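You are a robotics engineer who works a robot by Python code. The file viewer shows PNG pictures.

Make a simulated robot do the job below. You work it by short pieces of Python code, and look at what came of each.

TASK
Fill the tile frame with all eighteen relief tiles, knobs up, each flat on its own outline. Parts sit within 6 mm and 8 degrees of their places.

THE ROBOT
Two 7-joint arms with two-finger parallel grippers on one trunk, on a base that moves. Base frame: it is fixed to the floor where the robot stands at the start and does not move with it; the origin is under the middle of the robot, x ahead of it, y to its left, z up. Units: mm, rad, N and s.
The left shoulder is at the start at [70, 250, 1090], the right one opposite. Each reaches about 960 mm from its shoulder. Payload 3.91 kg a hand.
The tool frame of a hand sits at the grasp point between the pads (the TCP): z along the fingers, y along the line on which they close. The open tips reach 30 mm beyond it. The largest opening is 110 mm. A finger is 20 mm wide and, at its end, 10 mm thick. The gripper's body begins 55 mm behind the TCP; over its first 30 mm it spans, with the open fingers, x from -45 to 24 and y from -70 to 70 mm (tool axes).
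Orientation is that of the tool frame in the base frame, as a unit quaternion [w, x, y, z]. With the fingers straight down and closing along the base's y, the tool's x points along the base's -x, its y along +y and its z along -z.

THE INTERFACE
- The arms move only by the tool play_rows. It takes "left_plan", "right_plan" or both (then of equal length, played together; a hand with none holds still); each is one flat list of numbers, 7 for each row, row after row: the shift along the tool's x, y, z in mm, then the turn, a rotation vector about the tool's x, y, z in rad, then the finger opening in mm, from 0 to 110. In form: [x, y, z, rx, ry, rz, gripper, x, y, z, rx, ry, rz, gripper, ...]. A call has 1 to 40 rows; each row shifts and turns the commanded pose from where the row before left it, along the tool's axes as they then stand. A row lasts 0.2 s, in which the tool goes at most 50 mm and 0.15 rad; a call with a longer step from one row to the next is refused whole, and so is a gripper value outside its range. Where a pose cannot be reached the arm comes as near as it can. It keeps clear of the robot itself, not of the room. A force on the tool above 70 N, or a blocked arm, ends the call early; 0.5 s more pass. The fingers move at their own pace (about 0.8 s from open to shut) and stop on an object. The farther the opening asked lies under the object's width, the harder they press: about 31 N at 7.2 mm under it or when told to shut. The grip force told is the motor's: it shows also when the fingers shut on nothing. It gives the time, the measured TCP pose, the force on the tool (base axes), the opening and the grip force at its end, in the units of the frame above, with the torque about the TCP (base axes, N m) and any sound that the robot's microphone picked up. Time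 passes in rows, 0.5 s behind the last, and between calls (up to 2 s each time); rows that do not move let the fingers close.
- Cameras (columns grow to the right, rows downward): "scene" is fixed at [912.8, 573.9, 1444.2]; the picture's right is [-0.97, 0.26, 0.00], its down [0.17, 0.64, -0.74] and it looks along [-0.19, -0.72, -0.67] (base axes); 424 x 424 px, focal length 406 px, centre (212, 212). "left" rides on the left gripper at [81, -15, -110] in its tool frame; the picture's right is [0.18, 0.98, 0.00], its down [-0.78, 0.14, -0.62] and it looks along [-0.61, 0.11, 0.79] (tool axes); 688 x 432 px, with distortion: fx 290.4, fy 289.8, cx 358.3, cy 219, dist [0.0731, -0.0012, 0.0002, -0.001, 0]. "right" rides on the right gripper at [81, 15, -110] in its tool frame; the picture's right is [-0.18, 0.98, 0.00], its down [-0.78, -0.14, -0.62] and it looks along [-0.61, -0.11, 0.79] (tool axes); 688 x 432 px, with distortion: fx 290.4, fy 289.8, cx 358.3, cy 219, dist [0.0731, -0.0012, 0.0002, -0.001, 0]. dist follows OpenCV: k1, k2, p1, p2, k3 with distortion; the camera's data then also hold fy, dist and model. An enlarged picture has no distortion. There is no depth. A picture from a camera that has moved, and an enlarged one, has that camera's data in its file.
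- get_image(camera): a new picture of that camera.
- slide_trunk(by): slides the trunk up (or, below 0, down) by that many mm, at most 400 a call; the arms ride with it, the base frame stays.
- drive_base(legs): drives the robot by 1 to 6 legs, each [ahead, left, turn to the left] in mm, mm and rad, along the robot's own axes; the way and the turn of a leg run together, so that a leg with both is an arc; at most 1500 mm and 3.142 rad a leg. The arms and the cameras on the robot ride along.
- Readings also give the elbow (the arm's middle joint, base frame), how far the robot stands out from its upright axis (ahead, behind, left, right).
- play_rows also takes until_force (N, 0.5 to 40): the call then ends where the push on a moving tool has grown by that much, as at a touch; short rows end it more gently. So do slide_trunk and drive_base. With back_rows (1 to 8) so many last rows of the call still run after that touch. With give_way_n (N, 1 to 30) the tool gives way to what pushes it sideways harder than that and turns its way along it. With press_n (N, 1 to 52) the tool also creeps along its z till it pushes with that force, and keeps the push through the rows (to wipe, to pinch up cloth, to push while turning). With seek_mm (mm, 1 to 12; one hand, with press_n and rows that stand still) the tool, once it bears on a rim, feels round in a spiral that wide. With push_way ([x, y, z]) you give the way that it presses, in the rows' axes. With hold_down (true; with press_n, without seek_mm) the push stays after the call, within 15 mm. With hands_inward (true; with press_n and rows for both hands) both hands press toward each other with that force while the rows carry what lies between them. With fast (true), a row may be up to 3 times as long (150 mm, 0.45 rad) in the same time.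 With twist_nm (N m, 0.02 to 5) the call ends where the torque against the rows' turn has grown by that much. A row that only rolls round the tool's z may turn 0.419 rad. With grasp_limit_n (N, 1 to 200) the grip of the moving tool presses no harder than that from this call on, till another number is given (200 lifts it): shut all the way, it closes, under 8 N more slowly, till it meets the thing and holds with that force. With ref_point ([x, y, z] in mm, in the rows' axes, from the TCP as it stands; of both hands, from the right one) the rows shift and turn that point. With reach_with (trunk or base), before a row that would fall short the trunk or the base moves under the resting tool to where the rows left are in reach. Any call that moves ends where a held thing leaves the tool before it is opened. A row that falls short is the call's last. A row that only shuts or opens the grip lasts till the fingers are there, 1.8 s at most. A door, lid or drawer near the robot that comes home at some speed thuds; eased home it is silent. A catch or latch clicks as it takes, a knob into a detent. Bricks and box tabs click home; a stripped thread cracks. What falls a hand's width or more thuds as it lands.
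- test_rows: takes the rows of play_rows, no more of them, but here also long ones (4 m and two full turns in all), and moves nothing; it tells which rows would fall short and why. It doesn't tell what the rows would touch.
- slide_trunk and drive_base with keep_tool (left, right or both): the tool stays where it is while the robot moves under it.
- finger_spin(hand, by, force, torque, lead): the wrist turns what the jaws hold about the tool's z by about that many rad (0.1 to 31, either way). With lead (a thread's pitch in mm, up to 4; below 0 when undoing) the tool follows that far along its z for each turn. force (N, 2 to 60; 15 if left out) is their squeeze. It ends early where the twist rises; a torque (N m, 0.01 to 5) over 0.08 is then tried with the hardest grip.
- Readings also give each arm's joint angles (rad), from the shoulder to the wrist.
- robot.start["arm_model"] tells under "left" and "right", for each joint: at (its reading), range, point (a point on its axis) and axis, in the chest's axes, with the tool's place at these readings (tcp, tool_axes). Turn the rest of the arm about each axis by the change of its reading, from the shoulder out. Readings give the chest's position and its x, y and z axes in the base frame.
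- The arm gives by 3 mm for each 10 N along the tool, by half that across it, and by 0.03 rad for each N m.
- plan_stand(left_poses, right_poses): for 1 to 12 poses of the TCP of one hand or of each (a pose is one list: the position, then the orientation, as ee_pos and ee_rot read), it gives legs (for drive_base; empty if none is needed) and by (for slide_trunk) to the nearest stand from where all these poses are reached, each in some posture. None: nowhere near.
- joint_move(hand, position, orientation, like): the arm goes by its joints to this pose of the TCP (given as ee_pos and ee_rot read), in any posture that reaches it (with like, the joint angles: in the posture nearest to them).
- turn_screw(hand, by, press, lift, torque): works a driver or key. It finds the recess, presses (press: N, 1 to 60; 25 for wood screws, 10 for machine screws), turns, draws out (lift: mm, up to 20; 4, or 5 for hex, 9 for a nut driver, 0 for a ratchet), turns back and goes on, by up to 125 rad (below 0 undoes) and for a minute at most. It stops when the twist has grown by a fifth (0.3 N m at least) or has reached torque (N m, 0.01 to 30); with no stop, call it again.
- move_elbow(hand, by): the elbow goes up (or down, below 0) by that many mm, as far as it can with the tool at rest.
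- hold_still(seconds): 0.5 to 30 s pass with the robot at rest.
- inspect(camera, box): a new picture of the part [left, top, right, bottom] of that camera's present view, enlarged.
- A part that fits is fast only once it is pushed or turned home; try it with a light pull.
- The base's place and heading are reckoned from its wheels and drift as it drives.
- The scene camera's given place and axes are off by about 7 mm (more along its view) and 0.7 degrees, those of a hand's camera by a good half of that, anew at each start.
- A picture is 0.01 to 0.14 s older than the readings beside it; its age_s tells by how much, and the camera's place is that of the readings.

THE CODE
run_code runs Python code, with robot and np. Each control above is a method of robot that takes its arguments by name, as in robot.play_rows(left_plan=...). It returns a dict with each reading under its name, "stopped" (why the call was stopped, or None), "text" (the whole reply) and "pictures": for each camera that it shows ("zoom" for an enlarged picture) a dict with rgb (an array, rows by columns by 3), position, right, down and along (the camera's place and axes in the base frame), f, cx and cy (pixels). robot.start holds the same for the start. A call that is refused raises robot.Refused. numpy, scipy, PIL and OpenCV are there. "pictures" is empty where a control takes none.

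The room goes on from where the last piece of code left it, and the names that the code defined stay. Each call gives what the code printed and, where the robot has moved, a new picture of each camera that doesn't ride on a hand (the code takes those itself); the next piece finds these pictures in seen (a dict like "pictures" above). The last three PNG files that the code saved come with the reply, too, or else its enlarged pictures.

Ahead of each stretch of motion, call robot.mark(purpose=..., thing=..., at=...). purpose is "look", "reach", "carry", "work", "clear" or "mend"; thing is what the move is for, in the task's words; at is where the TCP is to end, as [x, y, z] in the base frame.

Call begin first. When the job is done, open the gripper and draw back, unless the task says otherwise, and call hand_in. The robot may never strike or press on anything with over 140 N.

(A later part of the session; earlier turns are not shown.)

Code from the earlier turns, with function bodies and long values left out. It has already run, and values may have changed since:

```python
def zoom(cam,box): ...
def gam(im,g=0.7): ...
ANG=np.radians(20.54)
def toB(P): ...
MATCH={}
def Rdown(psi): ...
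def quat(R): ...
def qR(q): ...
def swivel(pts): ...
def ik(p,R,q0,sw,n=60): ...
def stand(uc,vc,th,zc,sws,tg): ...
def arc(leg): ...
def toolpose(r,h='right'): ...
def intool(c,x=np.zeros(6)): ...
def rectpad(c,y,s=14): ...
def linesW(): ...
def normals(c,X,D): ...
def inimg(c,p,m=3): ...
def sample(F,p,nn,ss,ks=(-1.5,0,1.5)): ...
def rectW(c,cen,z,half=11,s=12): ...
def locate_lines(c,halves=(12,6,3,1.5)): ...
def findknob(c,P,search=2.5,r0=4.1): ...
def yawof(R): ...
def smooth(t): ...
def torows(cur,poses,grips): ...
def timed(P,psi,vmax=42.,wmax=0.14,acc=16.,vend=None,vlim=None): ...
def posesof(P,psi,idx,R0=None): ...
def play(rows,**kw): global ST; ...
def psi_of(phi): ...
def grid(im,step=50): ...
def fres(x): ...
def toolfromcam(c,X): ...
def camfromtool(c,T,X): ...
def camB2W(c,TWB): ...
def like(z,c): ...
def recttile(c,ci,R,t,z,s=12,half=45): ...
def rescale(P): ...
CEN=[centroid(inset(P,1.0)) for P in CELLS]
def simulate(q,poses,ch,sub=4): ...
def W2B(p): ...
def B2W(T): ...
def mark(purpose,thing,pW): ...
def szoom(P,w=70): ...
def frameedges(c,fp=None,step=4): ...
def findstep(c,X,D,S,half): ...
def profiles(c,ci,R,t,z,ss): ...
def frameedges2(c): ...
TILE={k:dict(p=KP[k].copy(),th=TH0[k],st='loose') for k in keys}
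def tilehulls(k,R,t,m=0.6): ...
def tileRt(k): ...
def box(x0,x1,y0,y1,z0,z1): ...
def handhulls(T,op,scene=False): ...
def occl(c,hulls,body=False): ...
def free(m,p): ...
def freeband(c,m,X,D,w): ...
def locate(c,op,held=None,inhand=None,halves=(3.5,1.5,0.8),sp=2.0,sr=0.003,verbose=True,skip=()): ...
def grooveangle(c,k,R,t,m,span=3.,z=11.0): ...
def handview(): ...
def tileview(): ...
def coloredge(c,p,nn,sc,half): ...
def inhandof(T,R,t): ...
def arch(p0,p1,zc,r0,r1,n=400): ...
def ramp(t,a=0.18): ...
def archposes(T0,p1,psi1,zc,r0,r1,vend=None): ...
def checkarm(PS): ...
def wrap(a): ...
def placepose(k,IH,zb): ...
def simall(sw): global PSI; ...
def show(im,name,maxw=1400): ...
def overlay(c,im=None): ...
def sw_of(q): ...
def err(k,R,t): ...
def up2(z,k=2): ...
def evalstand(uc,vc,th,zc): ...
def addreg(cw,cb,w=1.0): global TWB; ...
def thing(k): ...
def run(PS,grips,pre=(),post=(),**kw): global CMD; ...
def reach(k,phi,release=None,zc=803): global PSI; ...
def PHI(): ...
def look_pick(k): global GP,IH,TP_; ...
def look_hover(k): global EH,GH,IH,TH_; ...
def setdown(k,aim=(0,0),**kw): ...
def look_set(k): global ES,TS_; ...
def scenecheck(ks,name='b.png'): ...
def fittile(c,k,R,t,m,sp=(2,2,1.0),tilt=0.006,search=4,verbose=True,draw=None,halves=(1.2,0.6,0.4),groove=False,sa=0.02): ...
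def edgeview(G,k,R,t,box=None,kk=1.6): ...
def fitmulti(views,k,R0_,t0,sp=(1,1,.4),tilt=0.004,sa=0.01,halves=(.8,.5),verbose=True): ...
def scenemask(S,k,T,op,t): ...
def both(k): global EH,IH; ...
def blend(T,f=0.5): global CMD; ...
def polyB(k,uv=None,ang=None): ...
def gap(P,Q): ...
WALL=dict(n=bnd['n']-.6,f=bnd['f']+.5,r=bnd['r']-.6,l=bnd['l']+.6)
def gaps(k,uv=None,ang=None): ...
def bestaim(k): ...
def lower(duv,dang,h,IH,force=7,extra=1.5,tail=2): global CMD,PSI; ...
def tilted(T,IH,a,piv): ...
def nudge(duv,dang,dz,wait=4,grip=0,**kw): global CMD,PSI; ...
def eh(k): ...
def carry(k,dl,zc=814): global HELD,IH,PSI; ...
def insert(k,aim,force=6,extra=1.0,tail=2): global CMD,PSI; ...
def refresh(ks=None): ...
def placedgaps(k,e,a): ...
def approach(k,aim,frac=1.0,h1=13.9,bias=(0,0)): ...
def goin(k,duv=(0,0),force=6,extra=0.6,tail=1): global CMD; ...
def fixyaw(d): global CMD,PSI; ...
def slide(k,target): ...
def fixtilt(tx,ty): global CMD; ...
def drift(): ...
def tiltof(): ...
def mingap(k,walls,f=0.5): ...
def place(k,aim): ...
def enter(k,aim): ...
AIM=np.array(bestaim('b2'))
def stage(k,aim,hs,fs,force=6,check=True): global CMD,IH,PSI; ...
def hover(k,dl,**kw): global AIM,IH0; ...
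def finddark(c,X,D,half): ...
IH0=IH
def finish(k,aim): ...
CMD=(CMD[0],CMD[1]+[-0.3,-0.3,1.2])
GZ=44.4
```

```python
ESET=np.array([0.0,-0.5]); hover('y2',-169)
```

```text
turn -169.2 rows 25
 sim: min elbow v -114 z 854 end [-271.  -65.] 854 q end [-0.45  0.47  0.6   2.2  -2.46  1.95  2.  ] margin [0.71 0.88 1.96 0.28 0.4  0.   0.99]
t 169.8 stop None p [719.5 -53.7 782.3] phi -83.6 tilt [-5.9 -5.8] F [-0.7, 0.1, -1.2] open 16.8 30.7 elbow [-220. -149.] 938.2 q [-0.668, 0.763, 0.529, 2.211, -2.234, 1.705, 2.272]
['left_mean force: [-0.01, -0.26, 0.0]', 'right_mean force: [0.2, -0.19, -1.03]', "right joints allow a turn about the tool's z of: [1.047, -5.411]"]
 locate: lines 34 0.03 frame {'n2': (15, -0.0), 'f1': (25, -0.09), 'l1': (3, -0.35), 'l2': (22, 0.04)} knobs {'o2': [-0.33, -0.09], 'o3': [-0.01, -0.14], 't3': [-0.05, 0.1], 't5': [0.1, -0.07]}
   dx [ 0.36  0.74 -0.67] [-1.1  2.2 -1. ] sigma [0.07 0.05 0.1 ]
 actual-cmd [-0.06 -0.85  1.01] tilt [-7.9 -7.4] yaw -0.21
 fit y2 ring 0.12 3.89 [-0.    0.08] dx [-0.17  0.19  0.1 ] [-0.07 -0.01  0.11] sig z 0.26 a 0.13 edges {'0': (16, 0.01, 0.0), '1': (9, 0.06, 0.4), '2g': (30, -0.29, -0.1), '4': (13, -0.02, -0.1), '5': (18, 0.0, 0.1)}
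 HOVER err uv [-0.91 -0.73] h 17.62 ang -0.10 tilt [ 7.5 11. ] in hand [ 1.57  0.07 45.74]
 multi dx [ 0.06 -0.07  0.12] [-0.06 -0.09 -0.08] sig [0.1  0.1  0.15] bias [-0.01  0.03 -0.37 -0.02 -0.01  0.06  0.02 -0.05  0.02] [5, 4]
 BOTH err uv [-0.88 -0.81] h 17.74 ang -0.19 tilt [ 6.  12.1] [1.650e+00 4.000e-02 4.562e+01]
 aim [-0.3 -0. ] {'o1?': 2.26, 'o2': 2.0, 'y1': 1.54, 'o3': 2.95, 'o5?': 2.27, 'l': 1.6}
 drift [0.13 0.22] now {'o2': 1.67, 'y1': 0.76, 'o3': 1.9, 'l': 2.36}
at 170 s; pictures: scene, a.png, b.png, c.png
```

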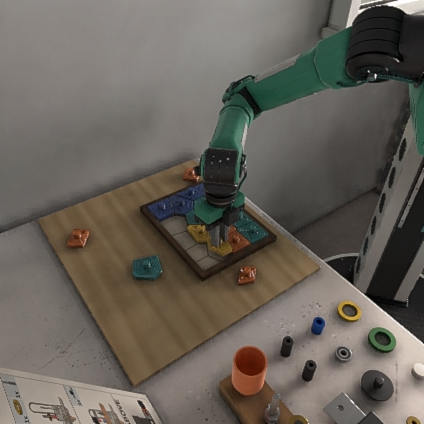

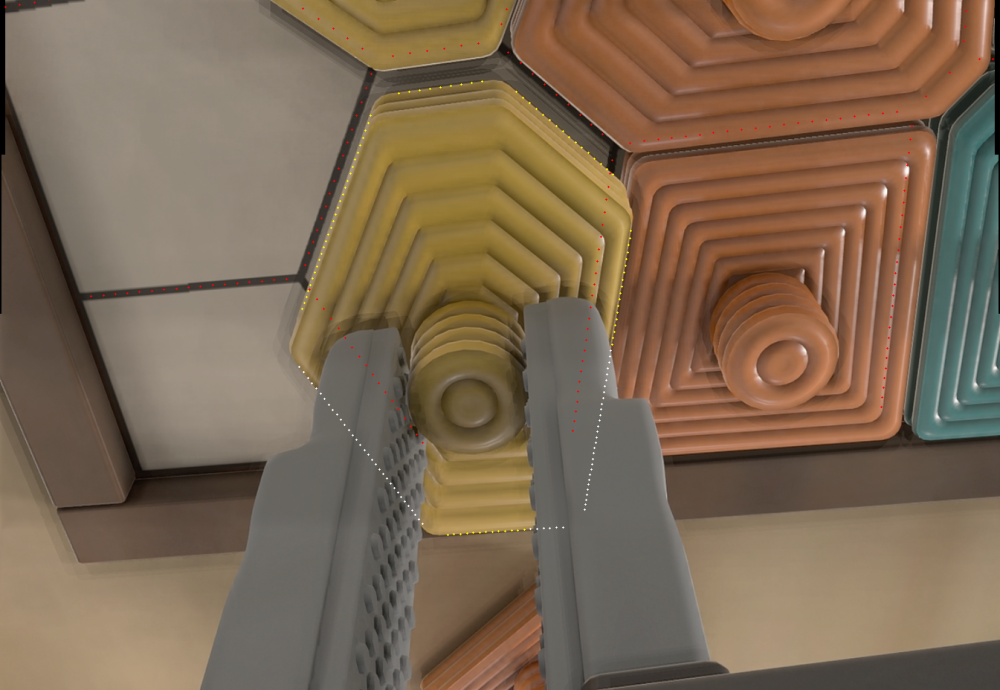

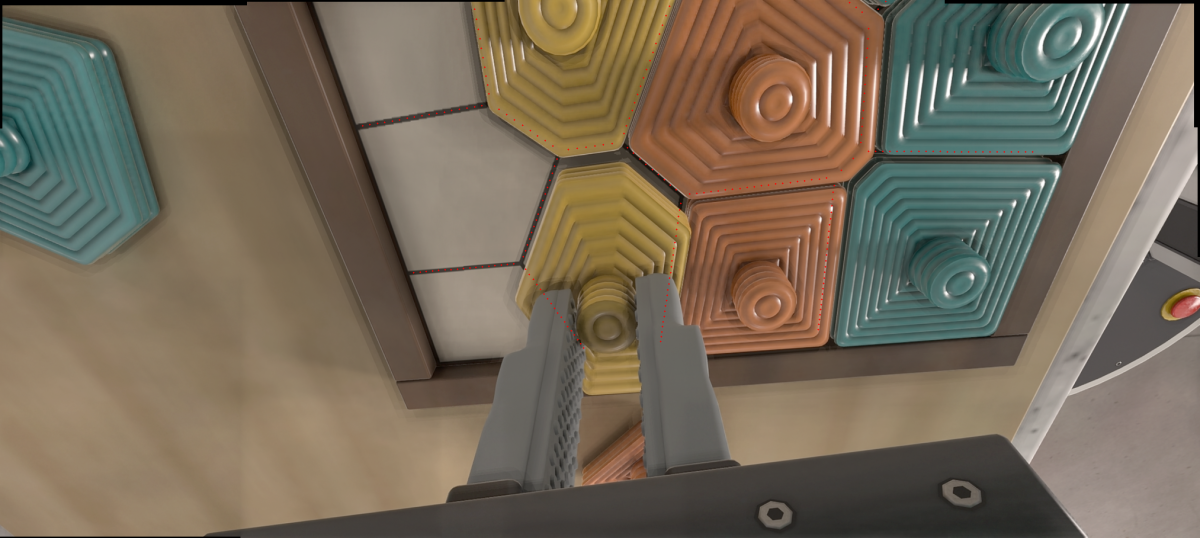

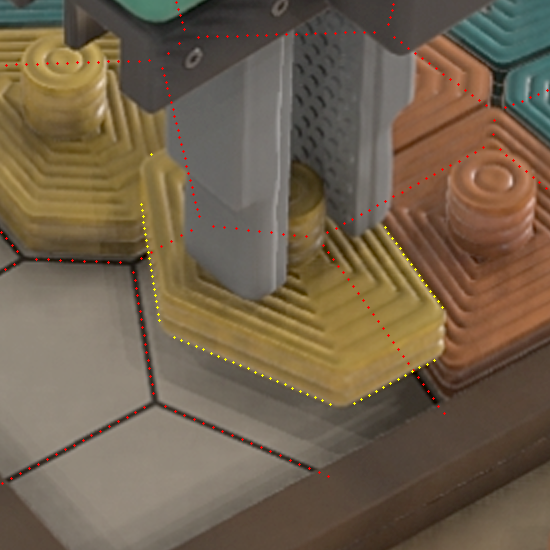

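```python
TILE['o2']['p']+=[-0.3,-0.08,0]
k='y2'; ok=stage(k,np.array([-0.1,0.45]),[14.1],[1]); print(ok,mingap(k,False))
if ok and mingap(k,False)>0.9: print(enter(k,np.array([-0.4,0.1])))
```

```text
t 170.4 stop None p [720.5 -51.5 778.3] phi -83.6 tilt [-6.5 -3. ] F [0.1, 0.6, -0.3] open 16.8 31.0 elbow [-223. -148.] 937.7 q [-0.665, 0.761, 0.517, 2.203, -2.241, 1.696, 2.272]
["right joints allow a turn about the tool's z of: [1.047, -5.585]"]
 steered [0.65 1.05] 0.0
 locate: lines 34 0.03 frame {'n2': (13, -0.0), 'f1': (12, -0.05), 'l2': (22, 0.05)} knobs {'o2': [-0.03, 0.01], 'o3': [-0.04, -0.12], 't5': [0.11, -0.04]}
   dx [ 0.01 -1.23 -0.28] [-3.   1.4 -2. ] sigma [0.08 0.05 0.12]
 actual-cmd [-0.22 -0.98  0.41] tilt [-8.6 -7.8] yaw -0.18
 fit y2 ring 0.12 3.89 [-0.03  0.02] dx [ 0.03 -0.02  0.06] [-0.   -0.02 -0.07] sig z 0.26 a 0.12 edges {'0': (16, -0.01, 0.2), '1': (9, 0.03, -0.1), '2g': (30, 0.16, -0.0), '4': (13, 0.0, -0.0), '5': (18, 0.0, -0.0)}
 HOVER err uv [-0.43  0.13] h 13.56 ang -0.23 tilt [ 6.3 12.5] in hand [1.690e+00 2.000e-02 4.556e+01]
 in-hand change 0.07
 gaps {'o1?': 2.4, 'o2': 2.28, 'y1': 1.69, 'o3': 2.88, 'o5?': 2.23, 'l': 1.41} drift [0.26 0.26]
True 1.69
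t 171.4 stop None p [721.  -52.4 774.8] phi -83.6 tilt [-6.5 -3. ] F [-0.6, -0.8, -0.6] open 16.8 31.2 elbow [-223. -146.] 936.3 q [-0.667, 0.757, 0.511, 2.197, -2.246, 1.689, 2.267]
["right joints allow a turn about the tool's z of: [1.047, -5.585]"]
 steered [-0.23 -0.29] 0.0
 locate: lines 34 0.03 frame {'n2': (13, -0.01), 'f1': (13, -0.05), 'l1': (3, -0.38), 'l2': (24, 0.08)} knobs {'o2': [-0.03, -0.02], 'o3': [-0.04, -0.16], 't3': [-0.03, 0.08], 't5': [0.12, -0.08]}
   dx [ 1.43 -0.96  0.97] [-2.2  0.6  0.2] sigma [0.08 0.05 0.11]
 actual-cmd [ 0.05 -1.24  0.38] tilt [-8.3 -6.7] yaw -0.20
 fit y2 ring 0.12 3.90 [-0.09  0.01] dx [0.12 0.02 0.03] [ 0.01 -0.06 -0.05] sig z 0.26 a 0.12 edges {'0': (16, 0.04, -0.0), '1': (9, 0.01, -0.1), '2g': (30, 0.09, 0.0), '4': (13, 0.02, 0.0), '5': (18, -0.11, 0.2)}
 HOVER err uv [-0.37 -0.46] h 9.74 ang -0.22 tilt [ 5.3 11.2] in hand [ 1.69 -0.08 45.59]
 in-hand change 0.13
 gaps {'o1?': 2.07, 'o2': 2.43, 'y1': 1.09, 'o3': 2.5, 'o5?': 2.42, 'l': 1.99} drift [0.15 0.5 ]
t 172.6 stop None p [720.9 -52.9 764.9] phi -83.6 tilt [-6.5 -3. ] F [-0.2, -0.5, 1.7] open 16.8 31.4 elbow [-225. -145.] 934.5 q [-0.661, 0.75, 0.489, 2.18, -2.265, 1.667, 2.262]
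["right joints allow a turn about the tool's z of: [1.047, -5.585]"]
 steered [-0.  0.] 0.0
 locate: lines 34 0.03 frame {'n2': (14, 0.01), 'f1': (23, -0.05), 'l1': (3, -0.4), 'l2': (22, 0.05)} knobs {'o2': [-0.02, 0.0], 'o3': [-0.08, -0.13], 't5': [0.15, -0.05]}
   dx [ 0.43 -0.52 -1.04] [-2.5  0.9 -1.6] sigma [0.07 0.05 0.1 ]
 rigid err uv [-0.09  0.26] h -0.02 ang -0.16 tilt [ 4.3 11.4]
 fit y2 ring 0.12 3.90 [0.05 0.01] dx [ 0.05  0.26 -0.  ] [-0.05 -0.   -0.06] sig z 0.03 a 0.11 edges {'0g': (16, 0.15, -0.1), '1': (9, -0.18, -0.9), '2g': (30, 0.15, 0.0), '4': (13, -0.18, -0.2), '5': (18, 0.03, 0.1)}
 SET err uv [0.05 0.47] h -0.00 ang -0.23 tilt [-0.   0.8]
 gaps {'o1?': 2.14, 'o2': 2.71, 'y1': 2.02, 'o3': 3.48, 'o5?': 1.63, 'l': 1.04} E [ 0.1  -0.46  1.48]
set
at 173 s; pictures: scene, b.png, a.png
```

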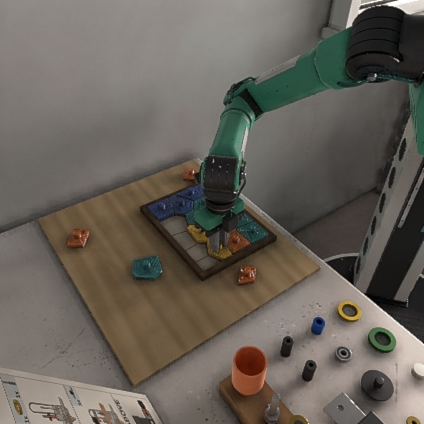

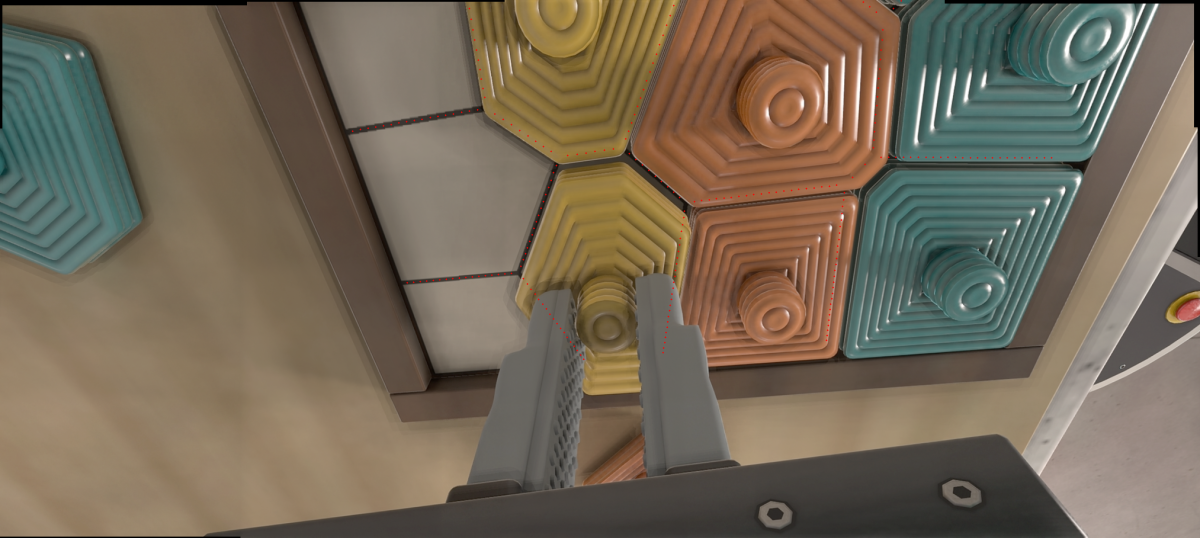

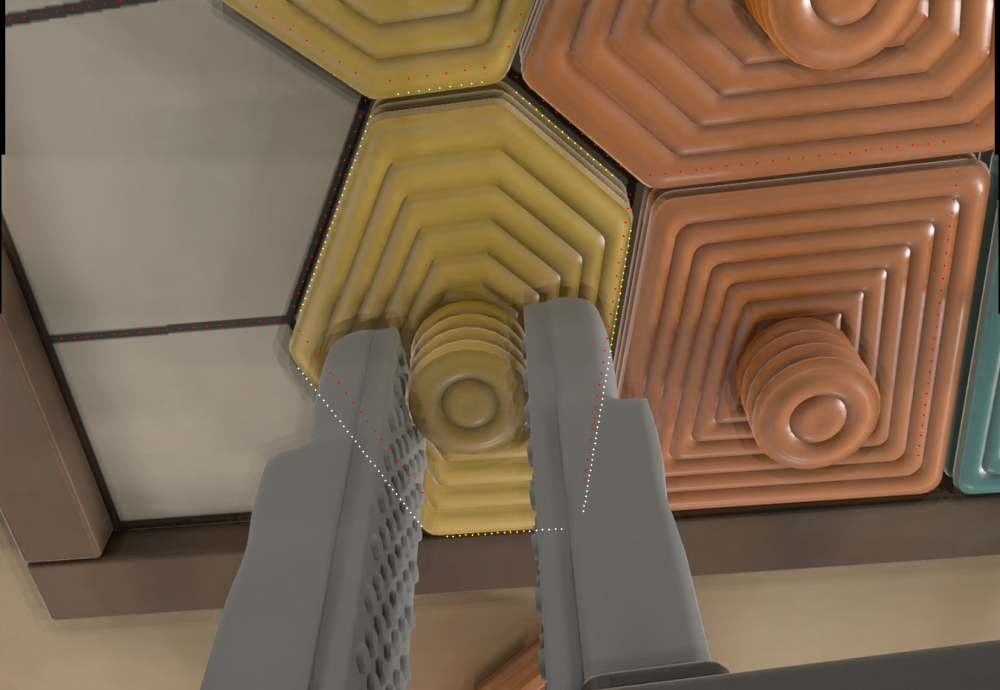

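```python
import inspect as _i
print(CMD); print({k:(np.round(v['p'],1),round(float(np.degrees(v['th'])),1),v['st']) for k,v in TILE.items()})
```

```text
(array([[ 0.44374194, -0.89615461,  0.        ],
       [-0.89615461, -0.44374194,  0.        ],
       [ 0.        ,  0.        , -1.        ]]), array([714.38666187, -61.43979425, 769.51683876]))
{'o1': (array([ 708.3, -385.5,  743.8]), 62.8, 'loose'), 'o2': (array([667.2, -74.1, 751.7]), 20.2, 'placed'), 'y1': (array([ 742.6, -128.8,  751.7]), 20.4, 'placed'), 'o3': (array([ 689.5, -124.6,  751.7]), 20.6, 'placed'), 't1': (array([ 706.3, -232.7,  751.7]), 20.5, 'placed'), 't2': (array([ 681.4, -178.5,  751.7]), 21.1, 'placed'), 'o4': (array([1042.6, -194.8,  743.8]), -16.6, 'loose'), 't3': (array([ 633.4, -154.1,  751.7]), 20.8, 'placed'), 'b1': (array([ 822. , -241.9,  751.7]), 20.5, 'placed'), 't4': (array([890. , -54.7, 743.8]), -87.0, 'loose'), 't5': (array([615.9, -96.1, 751.7]), 20.4, 'placed'), 'b2': (array([ 768. , -245.2,  751.7]), 20.6, 'placed'), 'b3': (array([ 654. , -223.9,  751.7]), 20.4, 'placed'), 'b4': (array([ 731.8, -284.9,  751.7]), 20.2, 'placed'), 'b5': (array([ 681.5, -288. ,  751.7]), 20.2, 'placed'), 'y2': (array([714.9, -63.4, 751.7]), 20.3, 'placed'), 'o5': (array([670.8,  25.1, 743.8]), -114.8, 'loose'), 't6': (array([ 736.6, -183.4,  751.7]), 20.5, 'placed')}
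at 173 s; pictures: none, as the robot has not moved
```

```python
print(MATCH, {c:np.round(v,1) for c,v in (CEN.items() if isinstance(CEN,dict) else enumerate(CEN))}, WALL, np.degrees(ANG))
print({k:np.round(toB(v['p']),1) for k,v in TILE.items()})
```

```text
{'o1': np.int64(7), 'o2': np.int64(4), 'y1': np.int64(16), 'o3': np.int64(17), 't1': np.int64(13), 't2': np.int64(14), 'o4': np.int64(8), 't3': np.int64(2), 'b1': np.int64(10), 't4': np.int64(9), 't5': np.int64(3), 'b2': np.int64(11), 'b3': np.int64(1), 'b4': np.int64(12), 'b5': np.int64(0), 'y2': np.int64(5), 'o5': np.int64(6), 't6': np.int64(15)} {0: array([-73.7, -97.8]), 1: array([-75.5, -27.7]), 2: array([-70.6,  44.6]), 3: array([-66.2, 104.7]), 4: array([-10.9, 108.7]), 5: array([36.3, 99.7]), 6: array([ 79.9, 118.1]), 7: array([79.4, 74. ]), 8: array([84.1, 21.7]), 9: array([ 73.2, -39.8]), 10: array([  74. , -104.9]), 11: array([ 22.2, -89.1]), 12: array([ -24.4, -112. ]), 13: array([-29.5, -54.8]), 14: array([-35.6,   5.2]), 15: array([ 14.9, -19.4]), 16: array([40.3, 28.9]), 17: array([-8.1, 52.7])} {'n': np.float64(-96.48935772707699), 'f': np.float64(104.67486956280943), 'r': np.float64(-134.7256486108747), 'l': np.float64(136.4271728147938)} 20.540000000000003
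{'o1': array([ -82.8, -199. ]), 'o2': array([-12. , 106.9]), 'y1': array([39.4, 29.3]), 'o3': array([-8.9, 51.8]), 't1': array([-31.1, -55.3]), 't2': array([-35.4,   4.2]), 'o4': array([ 297.1, -137.8]), 't3': array([-71.8,  43.9]), 'b1': array([  74. , -104.5]), 't4': array([203.4,  46.9]), 't5': array([-67.8, 104.3]), 'b2': array([ 22.3, -88.7]), 'b3': array([-77. , -28.7]), 'b4': array([ -25.5, -113.1]), 'b5': array([-73.7, -98.4]), 'y2': array([ 36.4, 100.2]), 'o5': array([ 26.1, 198.6]), 't6': array([ 14.6, -19.8])}
at 173 s; pictures: none, as the robot has not moved
```

```python
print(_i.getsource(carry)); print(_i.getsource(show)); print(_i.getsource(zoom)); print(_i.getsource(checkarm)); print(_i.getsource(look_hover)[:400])
z=zoom('scene',[110,160,330,380]); show(gam(z['rgb']),'a.png',1300)
print(gaps('y2'), ESET, GZ, (TS_[1]-CMD[1]).round(2), (TS_[0][:2,2]*1000).round(1))
```

```text
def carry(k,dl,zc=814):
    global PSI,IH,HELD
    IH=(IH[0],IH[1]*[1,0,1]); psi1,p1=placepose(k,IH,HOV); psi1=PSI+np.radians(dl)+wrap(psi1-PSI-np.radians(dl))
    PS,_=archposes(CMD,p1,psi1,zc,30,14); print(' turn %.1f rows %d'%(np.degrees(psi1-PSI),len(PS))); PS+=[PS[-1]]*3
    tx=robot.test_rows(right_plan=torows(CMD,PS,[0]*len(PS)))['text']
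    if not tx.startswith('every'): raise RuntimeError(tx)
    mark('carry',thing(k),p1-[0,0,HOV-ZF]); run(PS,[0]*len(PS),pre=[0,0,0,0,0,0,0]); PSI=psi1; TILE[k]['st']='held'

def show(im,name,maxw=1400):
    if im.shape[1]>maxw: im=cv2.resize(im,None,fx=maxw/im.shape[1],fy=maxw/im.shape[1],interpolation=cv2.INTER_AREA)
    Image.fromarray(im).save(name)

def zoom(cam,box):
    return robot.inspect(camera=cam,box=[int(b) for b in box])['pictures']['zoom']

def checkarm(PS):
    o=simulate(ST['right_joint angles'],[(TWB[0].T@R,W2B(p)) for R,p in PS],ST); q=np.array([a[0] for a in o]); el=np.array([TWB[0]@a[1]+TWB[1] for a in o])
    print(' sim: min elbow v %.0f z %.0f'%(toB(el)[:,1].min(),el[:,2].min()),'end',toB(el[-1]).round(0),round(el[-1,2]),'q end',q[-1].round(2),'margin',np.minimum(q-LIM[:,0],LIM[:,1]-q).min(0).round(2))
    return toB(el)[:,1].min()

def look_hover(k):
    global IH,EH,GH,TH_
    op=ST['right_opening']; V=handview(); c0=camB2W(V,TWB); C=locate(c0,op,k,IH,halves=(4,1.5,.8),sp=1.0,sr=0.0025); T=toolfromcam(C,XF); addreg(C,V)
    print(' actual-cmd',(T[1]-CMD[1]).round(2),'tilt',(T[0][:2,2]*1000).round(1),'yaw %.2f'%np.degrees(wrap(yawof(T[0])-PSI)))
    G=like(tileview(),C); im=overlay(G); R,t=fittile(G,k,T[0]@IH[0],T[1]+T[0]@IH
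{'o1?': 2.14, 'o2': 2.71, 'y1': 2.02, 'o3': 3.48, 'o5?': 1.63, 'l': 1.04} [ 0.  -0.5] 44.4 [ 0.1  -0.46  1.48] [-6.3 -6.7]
at 173 s; pictures: a.png
```

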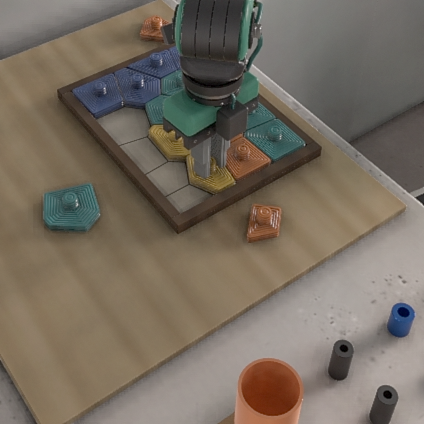

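```python
slide('y2',(-0.9,0.0))
```

```text
t 173.2 stop None p [720.4 -52.2 764.6] phi -83.5 tilt [-2.4  3.8] F [0.3, 2.5, 2.3] open 16.8 31.3 elbow [-226. -145.] 936.5 q [-0.668, 0.747, 0.494, 2.183, -2.267, 1.662, 2.257]
["right joints allow a turn about the tool's z of: [1.047, -5.585]"]
 commanded [-0.96 -0.49] 0 0.0
 locate: lines 34 0.03 frame {'n2': (13, -0.04), 'f1': (19, -0.05), 'l2': (23, 0.1)} knobs {'o2': [-0.03, -0.05], 'o3': [-0.08, -0.19], 't3': [-0.02, 0.09], 't5': [0.16, -0.13]}
   dx [ 1.34 -0.07 -0.02] [-3.4  2.1 -0.9] sigma [0.07 0.05 0.1 ]
 rigid err uv [-0.29 -0.01] h -0.12 ang -0.08 tilt [1.1 6.6]
 fit y2 ring 0.12 3.90 [ 0.07 -0.08] dx [-0.03  0.23 -0.  ] [-0.03  0.01 -0.07] sig z 0.03 a 0.10 edges {'0': (16, 0.11, 0.1), '1': (9, -0.34, -0.1), '2g': (30, 0.21, -0.0), '4': (13, -0.16, 0.1), '5': (18, -0.05, 0.1)}
 SET err uv [-0.25  0.16] h -0.00 ang -0.15 tilt [0.1 0.5]
 gaps {'o1?': 2.26, 'o2': 2.42, 'y1': 1.72, 'o3': 3.06, 'o5?': 2.08, 'l': 1.39} E [ 0.57 -0.2   1.39]
at 173 s; pictures: scene, a.png
```

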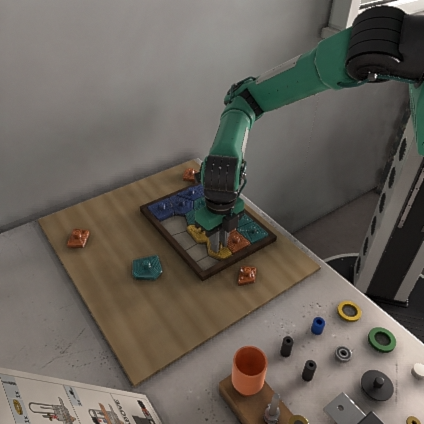

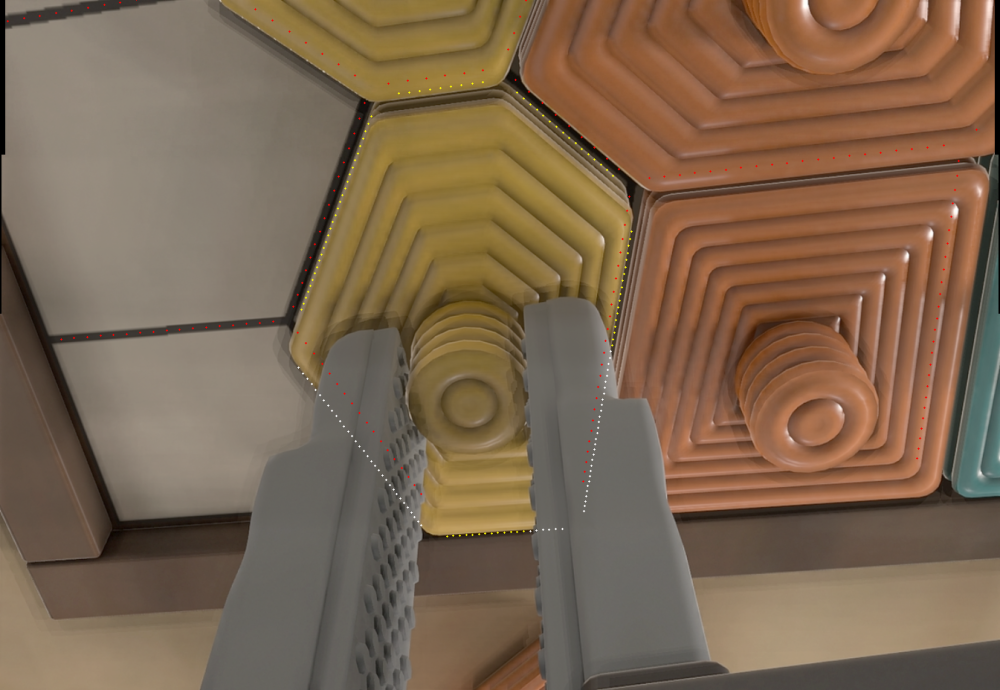

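```python
fixtilt(-0.003,-0.003); GZ=43.6
reach('t4',-68,release='y2'); V,C=look_pick('t4'); refresh()
```

```text
t 174.2 stop None p [720.  -52.6 764.5] phi -83.5 tilt [-1.7  1. ] F [-0.4, -0.3, -0.1] open 33.8 0.1 elbow [-226. -145.] 936.5 q [-0.668, 0.747, 0.494, 2.183, -2.267, 1.663, 2.257]
['left_mean force: [0.17, -0.2, -0.04]', 'right_mean force: [0.04, -0.1, 0.47]', "right joints allow a turn about the tool's z of: [1.047, -5.585]"]
 sim: min elbow v -152 z 942 end [-118. -135.] 980 q end [-0.4   1.01  0.35  1.65 -2.09  1.52  1.75] margin [0.49 1.16 2.01 0.31 0.6  0.29 0.74]
t 176.5 stop None p [896.7 -43.2 755.5] phi -67.3 tilt [ 1.  -2.6] F [0.0, -0.2, 0.6] open 33.8 0.0 elbow [-106. -132.] 969.2 q [-0.408, 1.011, 0.367, 1.663, -2.093, 1.522, 1.754]
["right joints allow a turn about the tool's z of: [1.745, -4.887]"]
 locate: lines 51 0.04 frame {'f0': (15, 0.08)} knobs {'t4': [0.1, -0.0]}
   dx [ 0.53 -0.55  0.45] [-0.4 -1.3 -0.5] sigma [0.16 0.12 0.24]
 actual-cmd [-0.36 -1.72 -0.17] fk-cmd [-1.05 -1.14 -0.54] tilt [ 1.6 -0.9] yaw -0.02
 fit t4 ring 0.12 3.91 [-0.1  -0.08] dx [ 0.29 -0.    0.09] [ 0.04 -0.03 -0.14] sig z 0.30 a 0.05 edges {'1': (9, 0.11, 0.1), '2': (21, -0.03, -0.0), '3': (13, -0.04, -0.0), '4': (52, -0.01, -0.0), '5g': (35, 0.27, 0.1)}
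 in hand [-0.9  -1.61 43.34]
 knobs moved {'o2': [-0.04, 0.18], 'y1': [0.03, 0.05], 'o3': [-0.01, 0.01], 't1': [-0.01, 0.0], 't2': [-0.04, 0.0], 't3': [-0.01, -0.02], 'b1': None, 't5': [0.02, -0.0], 'b2': [-0.03, -0.11], 'b3': [0.09, -0.15], 'b4': [0.04, 0.01], 'b5': [0.03, 0.02], 'y2': [-0.22, -0.08], 't6': [-0.05, 0.2]}
at 176 s; pictures: scene, a.png
```

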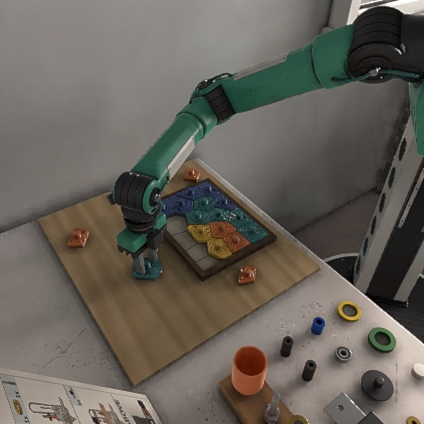

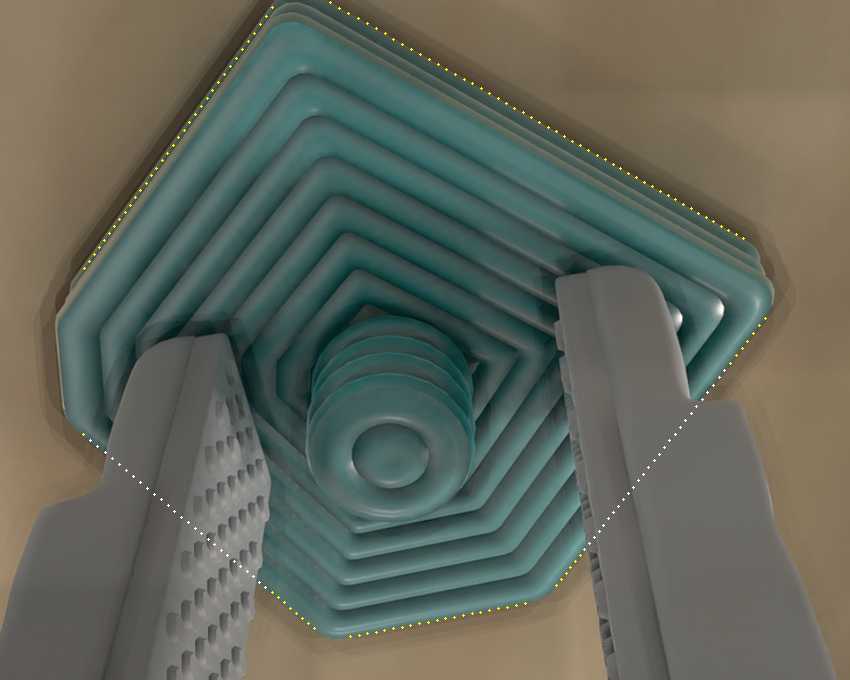

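```python
ESET=np.array([0.1,-0.2]); hover('t4',108)
```

```text
turn 107.7 rows 18
 sim: min elbow v -207 z 982 end [-249. -207.] 1045 q end [-1.06  0.87  0.84  1.96 -2.    1.4  -0.16] margin [0.08 1.27 1.67 0.53 0.78 0.42 1.24]
t 181.2 stop None p [ 806.3 -171.5  778.3] phi 40.4 tilt [-2.   3.4] F [0.9, 0.0, -0.7] open 16.7 30.9 elbow [-261. -174.] 972.4 q [-0.859, 0.73, 0.84, 1.967, -2.115, 1.587, -0.271]
['left_mean force: [-0.34, 0.12, -0.25]', 'right_mean force: [-0.08, 0.07, -1.52]', "right joints allow a turn about the tool's z of: [3.665, -2.793]"]
 locate: lines 41 0.02 frame {'n2': (5, 0.25), 'r2': (12, -0.0)} knobs {'y1': [0.13, -0.14], 'o3': [0.14, -0.15], 't2': [-0.16, 0.16], 't3': [-0.15, 0.06], 'b1': [0.01, -0.01], 't5': [0.11, -0.05], 'y2': [-0.06, -0.25]}
   dx [-0.85  0.03 -0.72] [ 0.7 -3.6 -1.7] sigma [0.09 0.04 0.09]
 actual-cmd [-0.5  -2.04 -0.86] tilt [2.6 3.9] yaw -0.09
 fit t4 ring 0.10 3.85 [-0.03  0.04] dx [-0.25 -0.31  0.22] [-0.01  0.01 -0.14] sig z 0.25 a 0.07 edges {'1': (5, 0.03, 0.5), '2': (13, 0.02, 0.0), '3': (19, 0.06, -0.1), '4': (52, 0.05, -0.0), '5g': (35, 0.06, 0.4)}
 HOVER err uv [-1.36 -1.83] h 15.86 ang -0.23 tilt [-1.3 -2.2] in hand [-1.3  -0.06 43.12]
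 multi dx [0.02 0.1  0.14] [ 0.21 -0.   -0.02] sig [0.11 0.19 0.25] bias [0.05 0.07 0.04 0.18 0.18 0.06 0.05 0.06] [4, 4]
 BOTH err uv [-1.3  -1.75] h 16.00 ang -0.25 tilt [-1.4 -5.9] [-1.2  -0.08 42.98]
 aim [-0.15  0.3 ] {'y1': 2.39, 'o4?': 1.73, 'b1': 1.92, 'b2': 1.7, 't6': 1.92, 'f': 1.65}
 drift [0.85 1.06] now {'y1': 3.77, 'b1': -0.26, 'b2': -0.59, 't6': 1.44, 'f': 2.68}
at 181 s; pictures: scene, a.png, b.png, c.png
```

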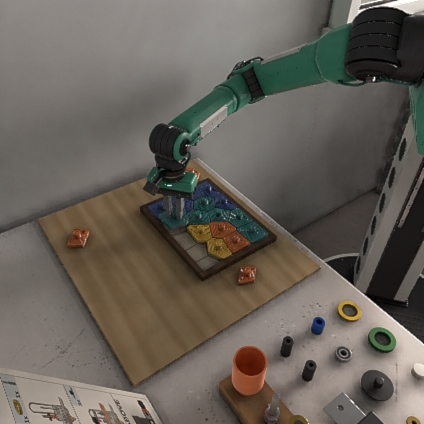

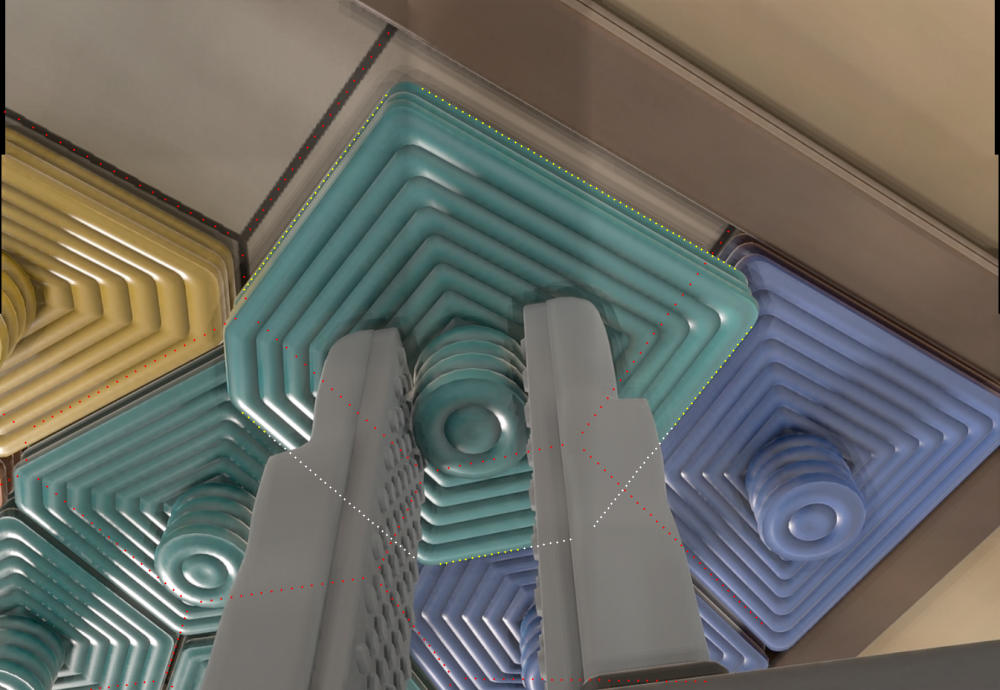

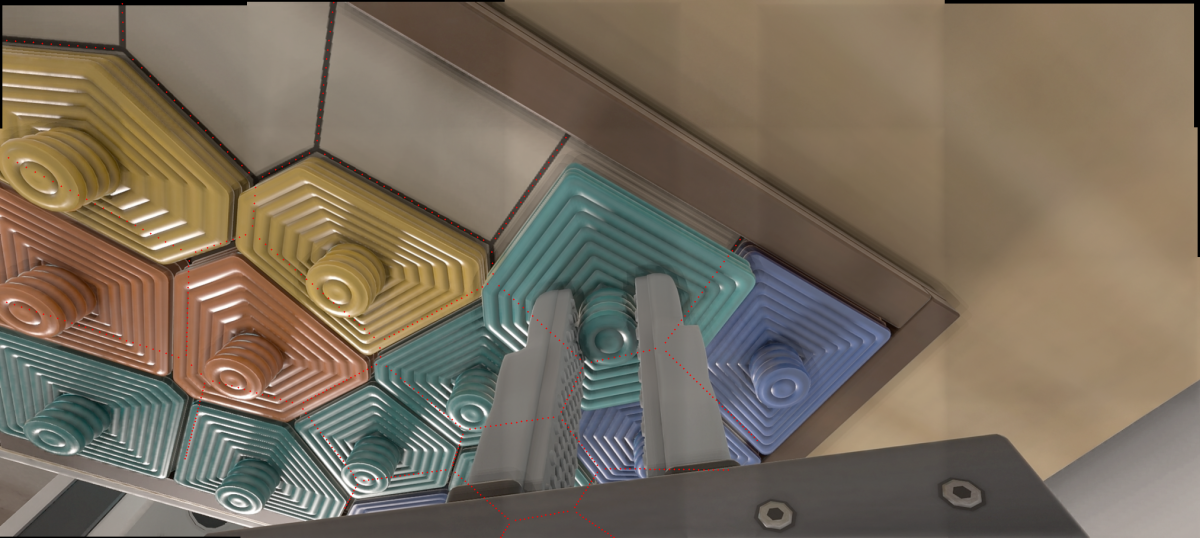

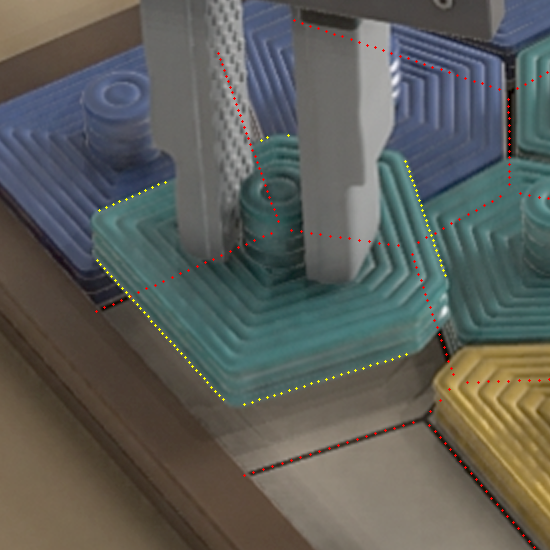

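```python
print(place('t4',AIM))
```

```text
t 181.8 stop None p [ 807.4 -170.1  777.3] phi 40.4 tilt [-2.   3.4] F [-0.5, 0.0, -1.0] open 16.7 31.2 elbow [-258. -176.] 976.4 q [-0.855, 0.731, 0.831, 1.965, -2.117, 1.585, -0.267]
["right joints allow a turn about the tool's z of: [3.665, -2.793]"]
 steered [0.31 0.98] 0.2
 locate: lines 26 0.03 frame {'n2': (11, 0.19), 'r2': (11, 0.01)} knobs {'o2': [0.19, 0.01], 'y1': [0.11, -0.13], 'o3': [0.12, -0.13], 't2': [-0.13, 0.17], 't3': [-0.14, 0.07], 'b1': [-0.01, -0.01], 't5': [0.12, -0.07], 'y2': [-0.08, -0.25]}
   dx [-0.33  0.1  -0.36] [ 2.  -3.9 -0.9] sigma [0.09 0.06 0.08]
 actual-cmd [-0.11 -1.43 -0.66] tilt [1.9 3.6] yaw -0.31
 fit t4 ring 0.10 3.86 [-0.    0.06] dx [0.05 0.07 0.11] [ 0.01  0.03 -0.08] sig z 0.26 a 0.07 edges {'1': (5, 0.0, -1.1), '2': (13, 0.05, 0.1), '3': (19, 0.05, -0.2), '4': (52, 0.01, -0.0), '5g': (35, 0.13, 0.5)}
 HOVER err uv [-0.38 -0.28] h 14.21 ang -0.35 tilt [-0.1 -5.8] in hand [-1.12 -0.07 42.88]
 in-hand change 0.14
 gaps {'y1': 2.8, 'o4?': 2.24, 'b1': 1.16, 'b2': 1.07, 't6': 1.77, 'f': 1.71} drift [0.44 0.76]
t 182.8 stop None p [ 806.3 -170.3  773.5] phi 40.8 tilt [-4.5 -0.3] F [0.4, 2.7, 4.6] open 16.7 30.9 elbow [-264. -175.] 969.9 q [-0.857, 0.733, 0.826, 1.96, -2.119, 1.58, -0.276]
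["right joints allow a turn about the tool's z of: [3.665, -2.793]"]
 steered [-0. -0.] 0.28
 locate: lines 23 0.02 frame {'n2': (16, 0.28), 'r2': (11, -0.1)} knobs {'y1': [0.14, -0.12], 'o3': [0.19, -0.13], 't2': [-0.09, 0.21], 't3': [-0.03, 0.06], 'b1': [-0.04, 0.04], 't5': [0.27, -0.08]}
   dx [-1.5   0.42 -0.71] [ 2.6 -5.4 -1.4] sigma [0.1  0.06 0.09]
 actual-cmd [-0.49 -1.96  1.43] tilt [0.9 0.6] yaw -0.12
 fit t4 ring 0.09 3.86 [-0.02  0.06] dx [0.08 0.04 0.07] [-0.01 -0.   -0.07] sig z 0.25 a 0.07 edges {'1': (5, -0.04, 3.2), '2': (13, 0.06, 0.1), '3': (19, 0.04, -0.1), '4': (52, -0.0, -0.0), '5g': (35, 0.17, 0.6)}
 HOVER err uv [-0.99 -0.78] h 11.85 ang 0.13 tilt [ 0.3 -2.6] in hand [-1.130e+00 -4.000e-02  4.292e+01]
 in-hand change 0.11
 gaps {'y1': 3.02, 'o4?': 2.89, 'b1': 0.8, 'b2': 0.34, 't6': 1.46, 'f': 2.42} drift [0.82 1.01]
tight at wall
at 183 s; pictures: scene, a.png, b.png
```

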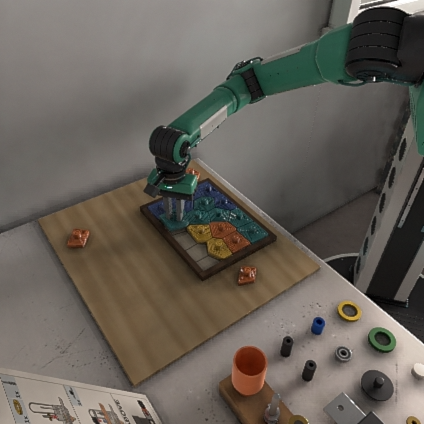

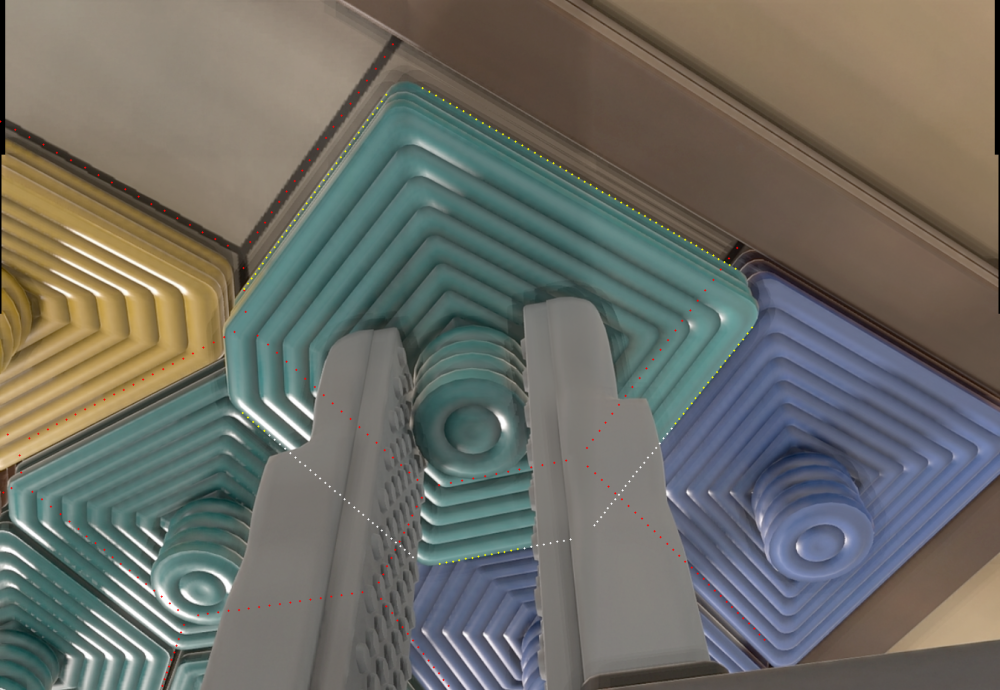

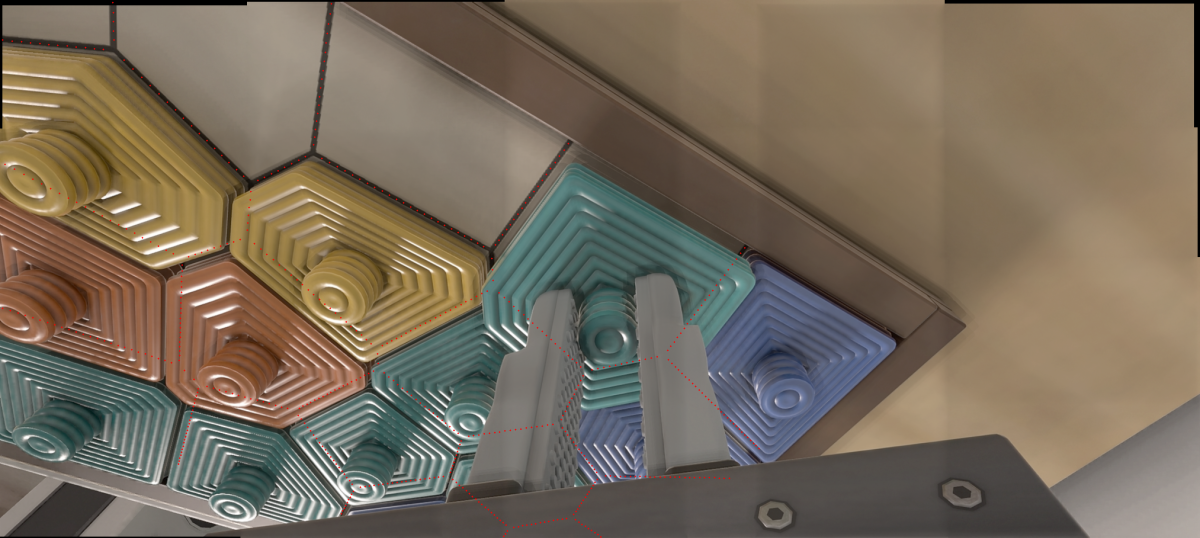

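```python
nudge((0.9,1.1),0,0.9,wait=1,until_force=6); IH=IH0; look_hover('t4'); e,a,h=eh('t4'); print(gaps('t4',e,a),drift().round(2))
```

```text
t 183.7 stop None p [ 806.4 -169.8  772.3] phi 40.6 tilt [-2.   3.4] F [0.1, -0.1, -1.4] open 16.7 31.2 elbow [-261. -173.] 972.0 q [-0.853, 0.733, 0.82, 1.958, -2.121, 1.576, -0.274]
["right joints allow a turn about the tool's z of: [3.665, -2.793]"]
 commanded [0.9 1.1] 0.9 0.0
 locate: lines 23 0.02 frame {'n2': (13, 0.2), 'r2': (9, -0.03)} knobs {'y1': [0.14, -0.11], 'o3': [0.21, -0.13], 't2': [-0.09, 0.23], 't3': [-0.05, 0.07], 'b1': [-0.01, 0.03], 't5': [0.25, -0.08]}
   dx [-0.64 -0.82  0.44] [ 0.1 -4.3 -1.4] sigma [0.1  0.06 0.09]
 actual-cmd [-0.43 -2.15 -1.49] tilt [0.4 3.1] yaw -0.12
 fit t4 ring 0.10 3.85 [0.01 0.07] dx [0.06 0.02 0.13] [-0.16  0.04 -0.14] sig z 0.25 a 0.06 edges {'1': (5, 0.0, 0.0), '2': (13, 0.07, 0.2), '3': (19, 0.05, -0.1), '4': (52, -0.0, 0.0), '5g': (35, 0.2, -0.0)}
 HOVER err uv [-0.1   0.22] h 9.89 ang 0.05 tilt [ 1.5 -2.3] in hand [-1.150e+00 -4.000e-02  4.285e+01]
{'y1': 2.48, 'o4?': 1.78, 'b1': 1.82, 'b2': 1.69, 't6': 1.98, 'f': 1.57} [0.82 1.15]
at 184 s; pictures: scene, a.png, b.png
```

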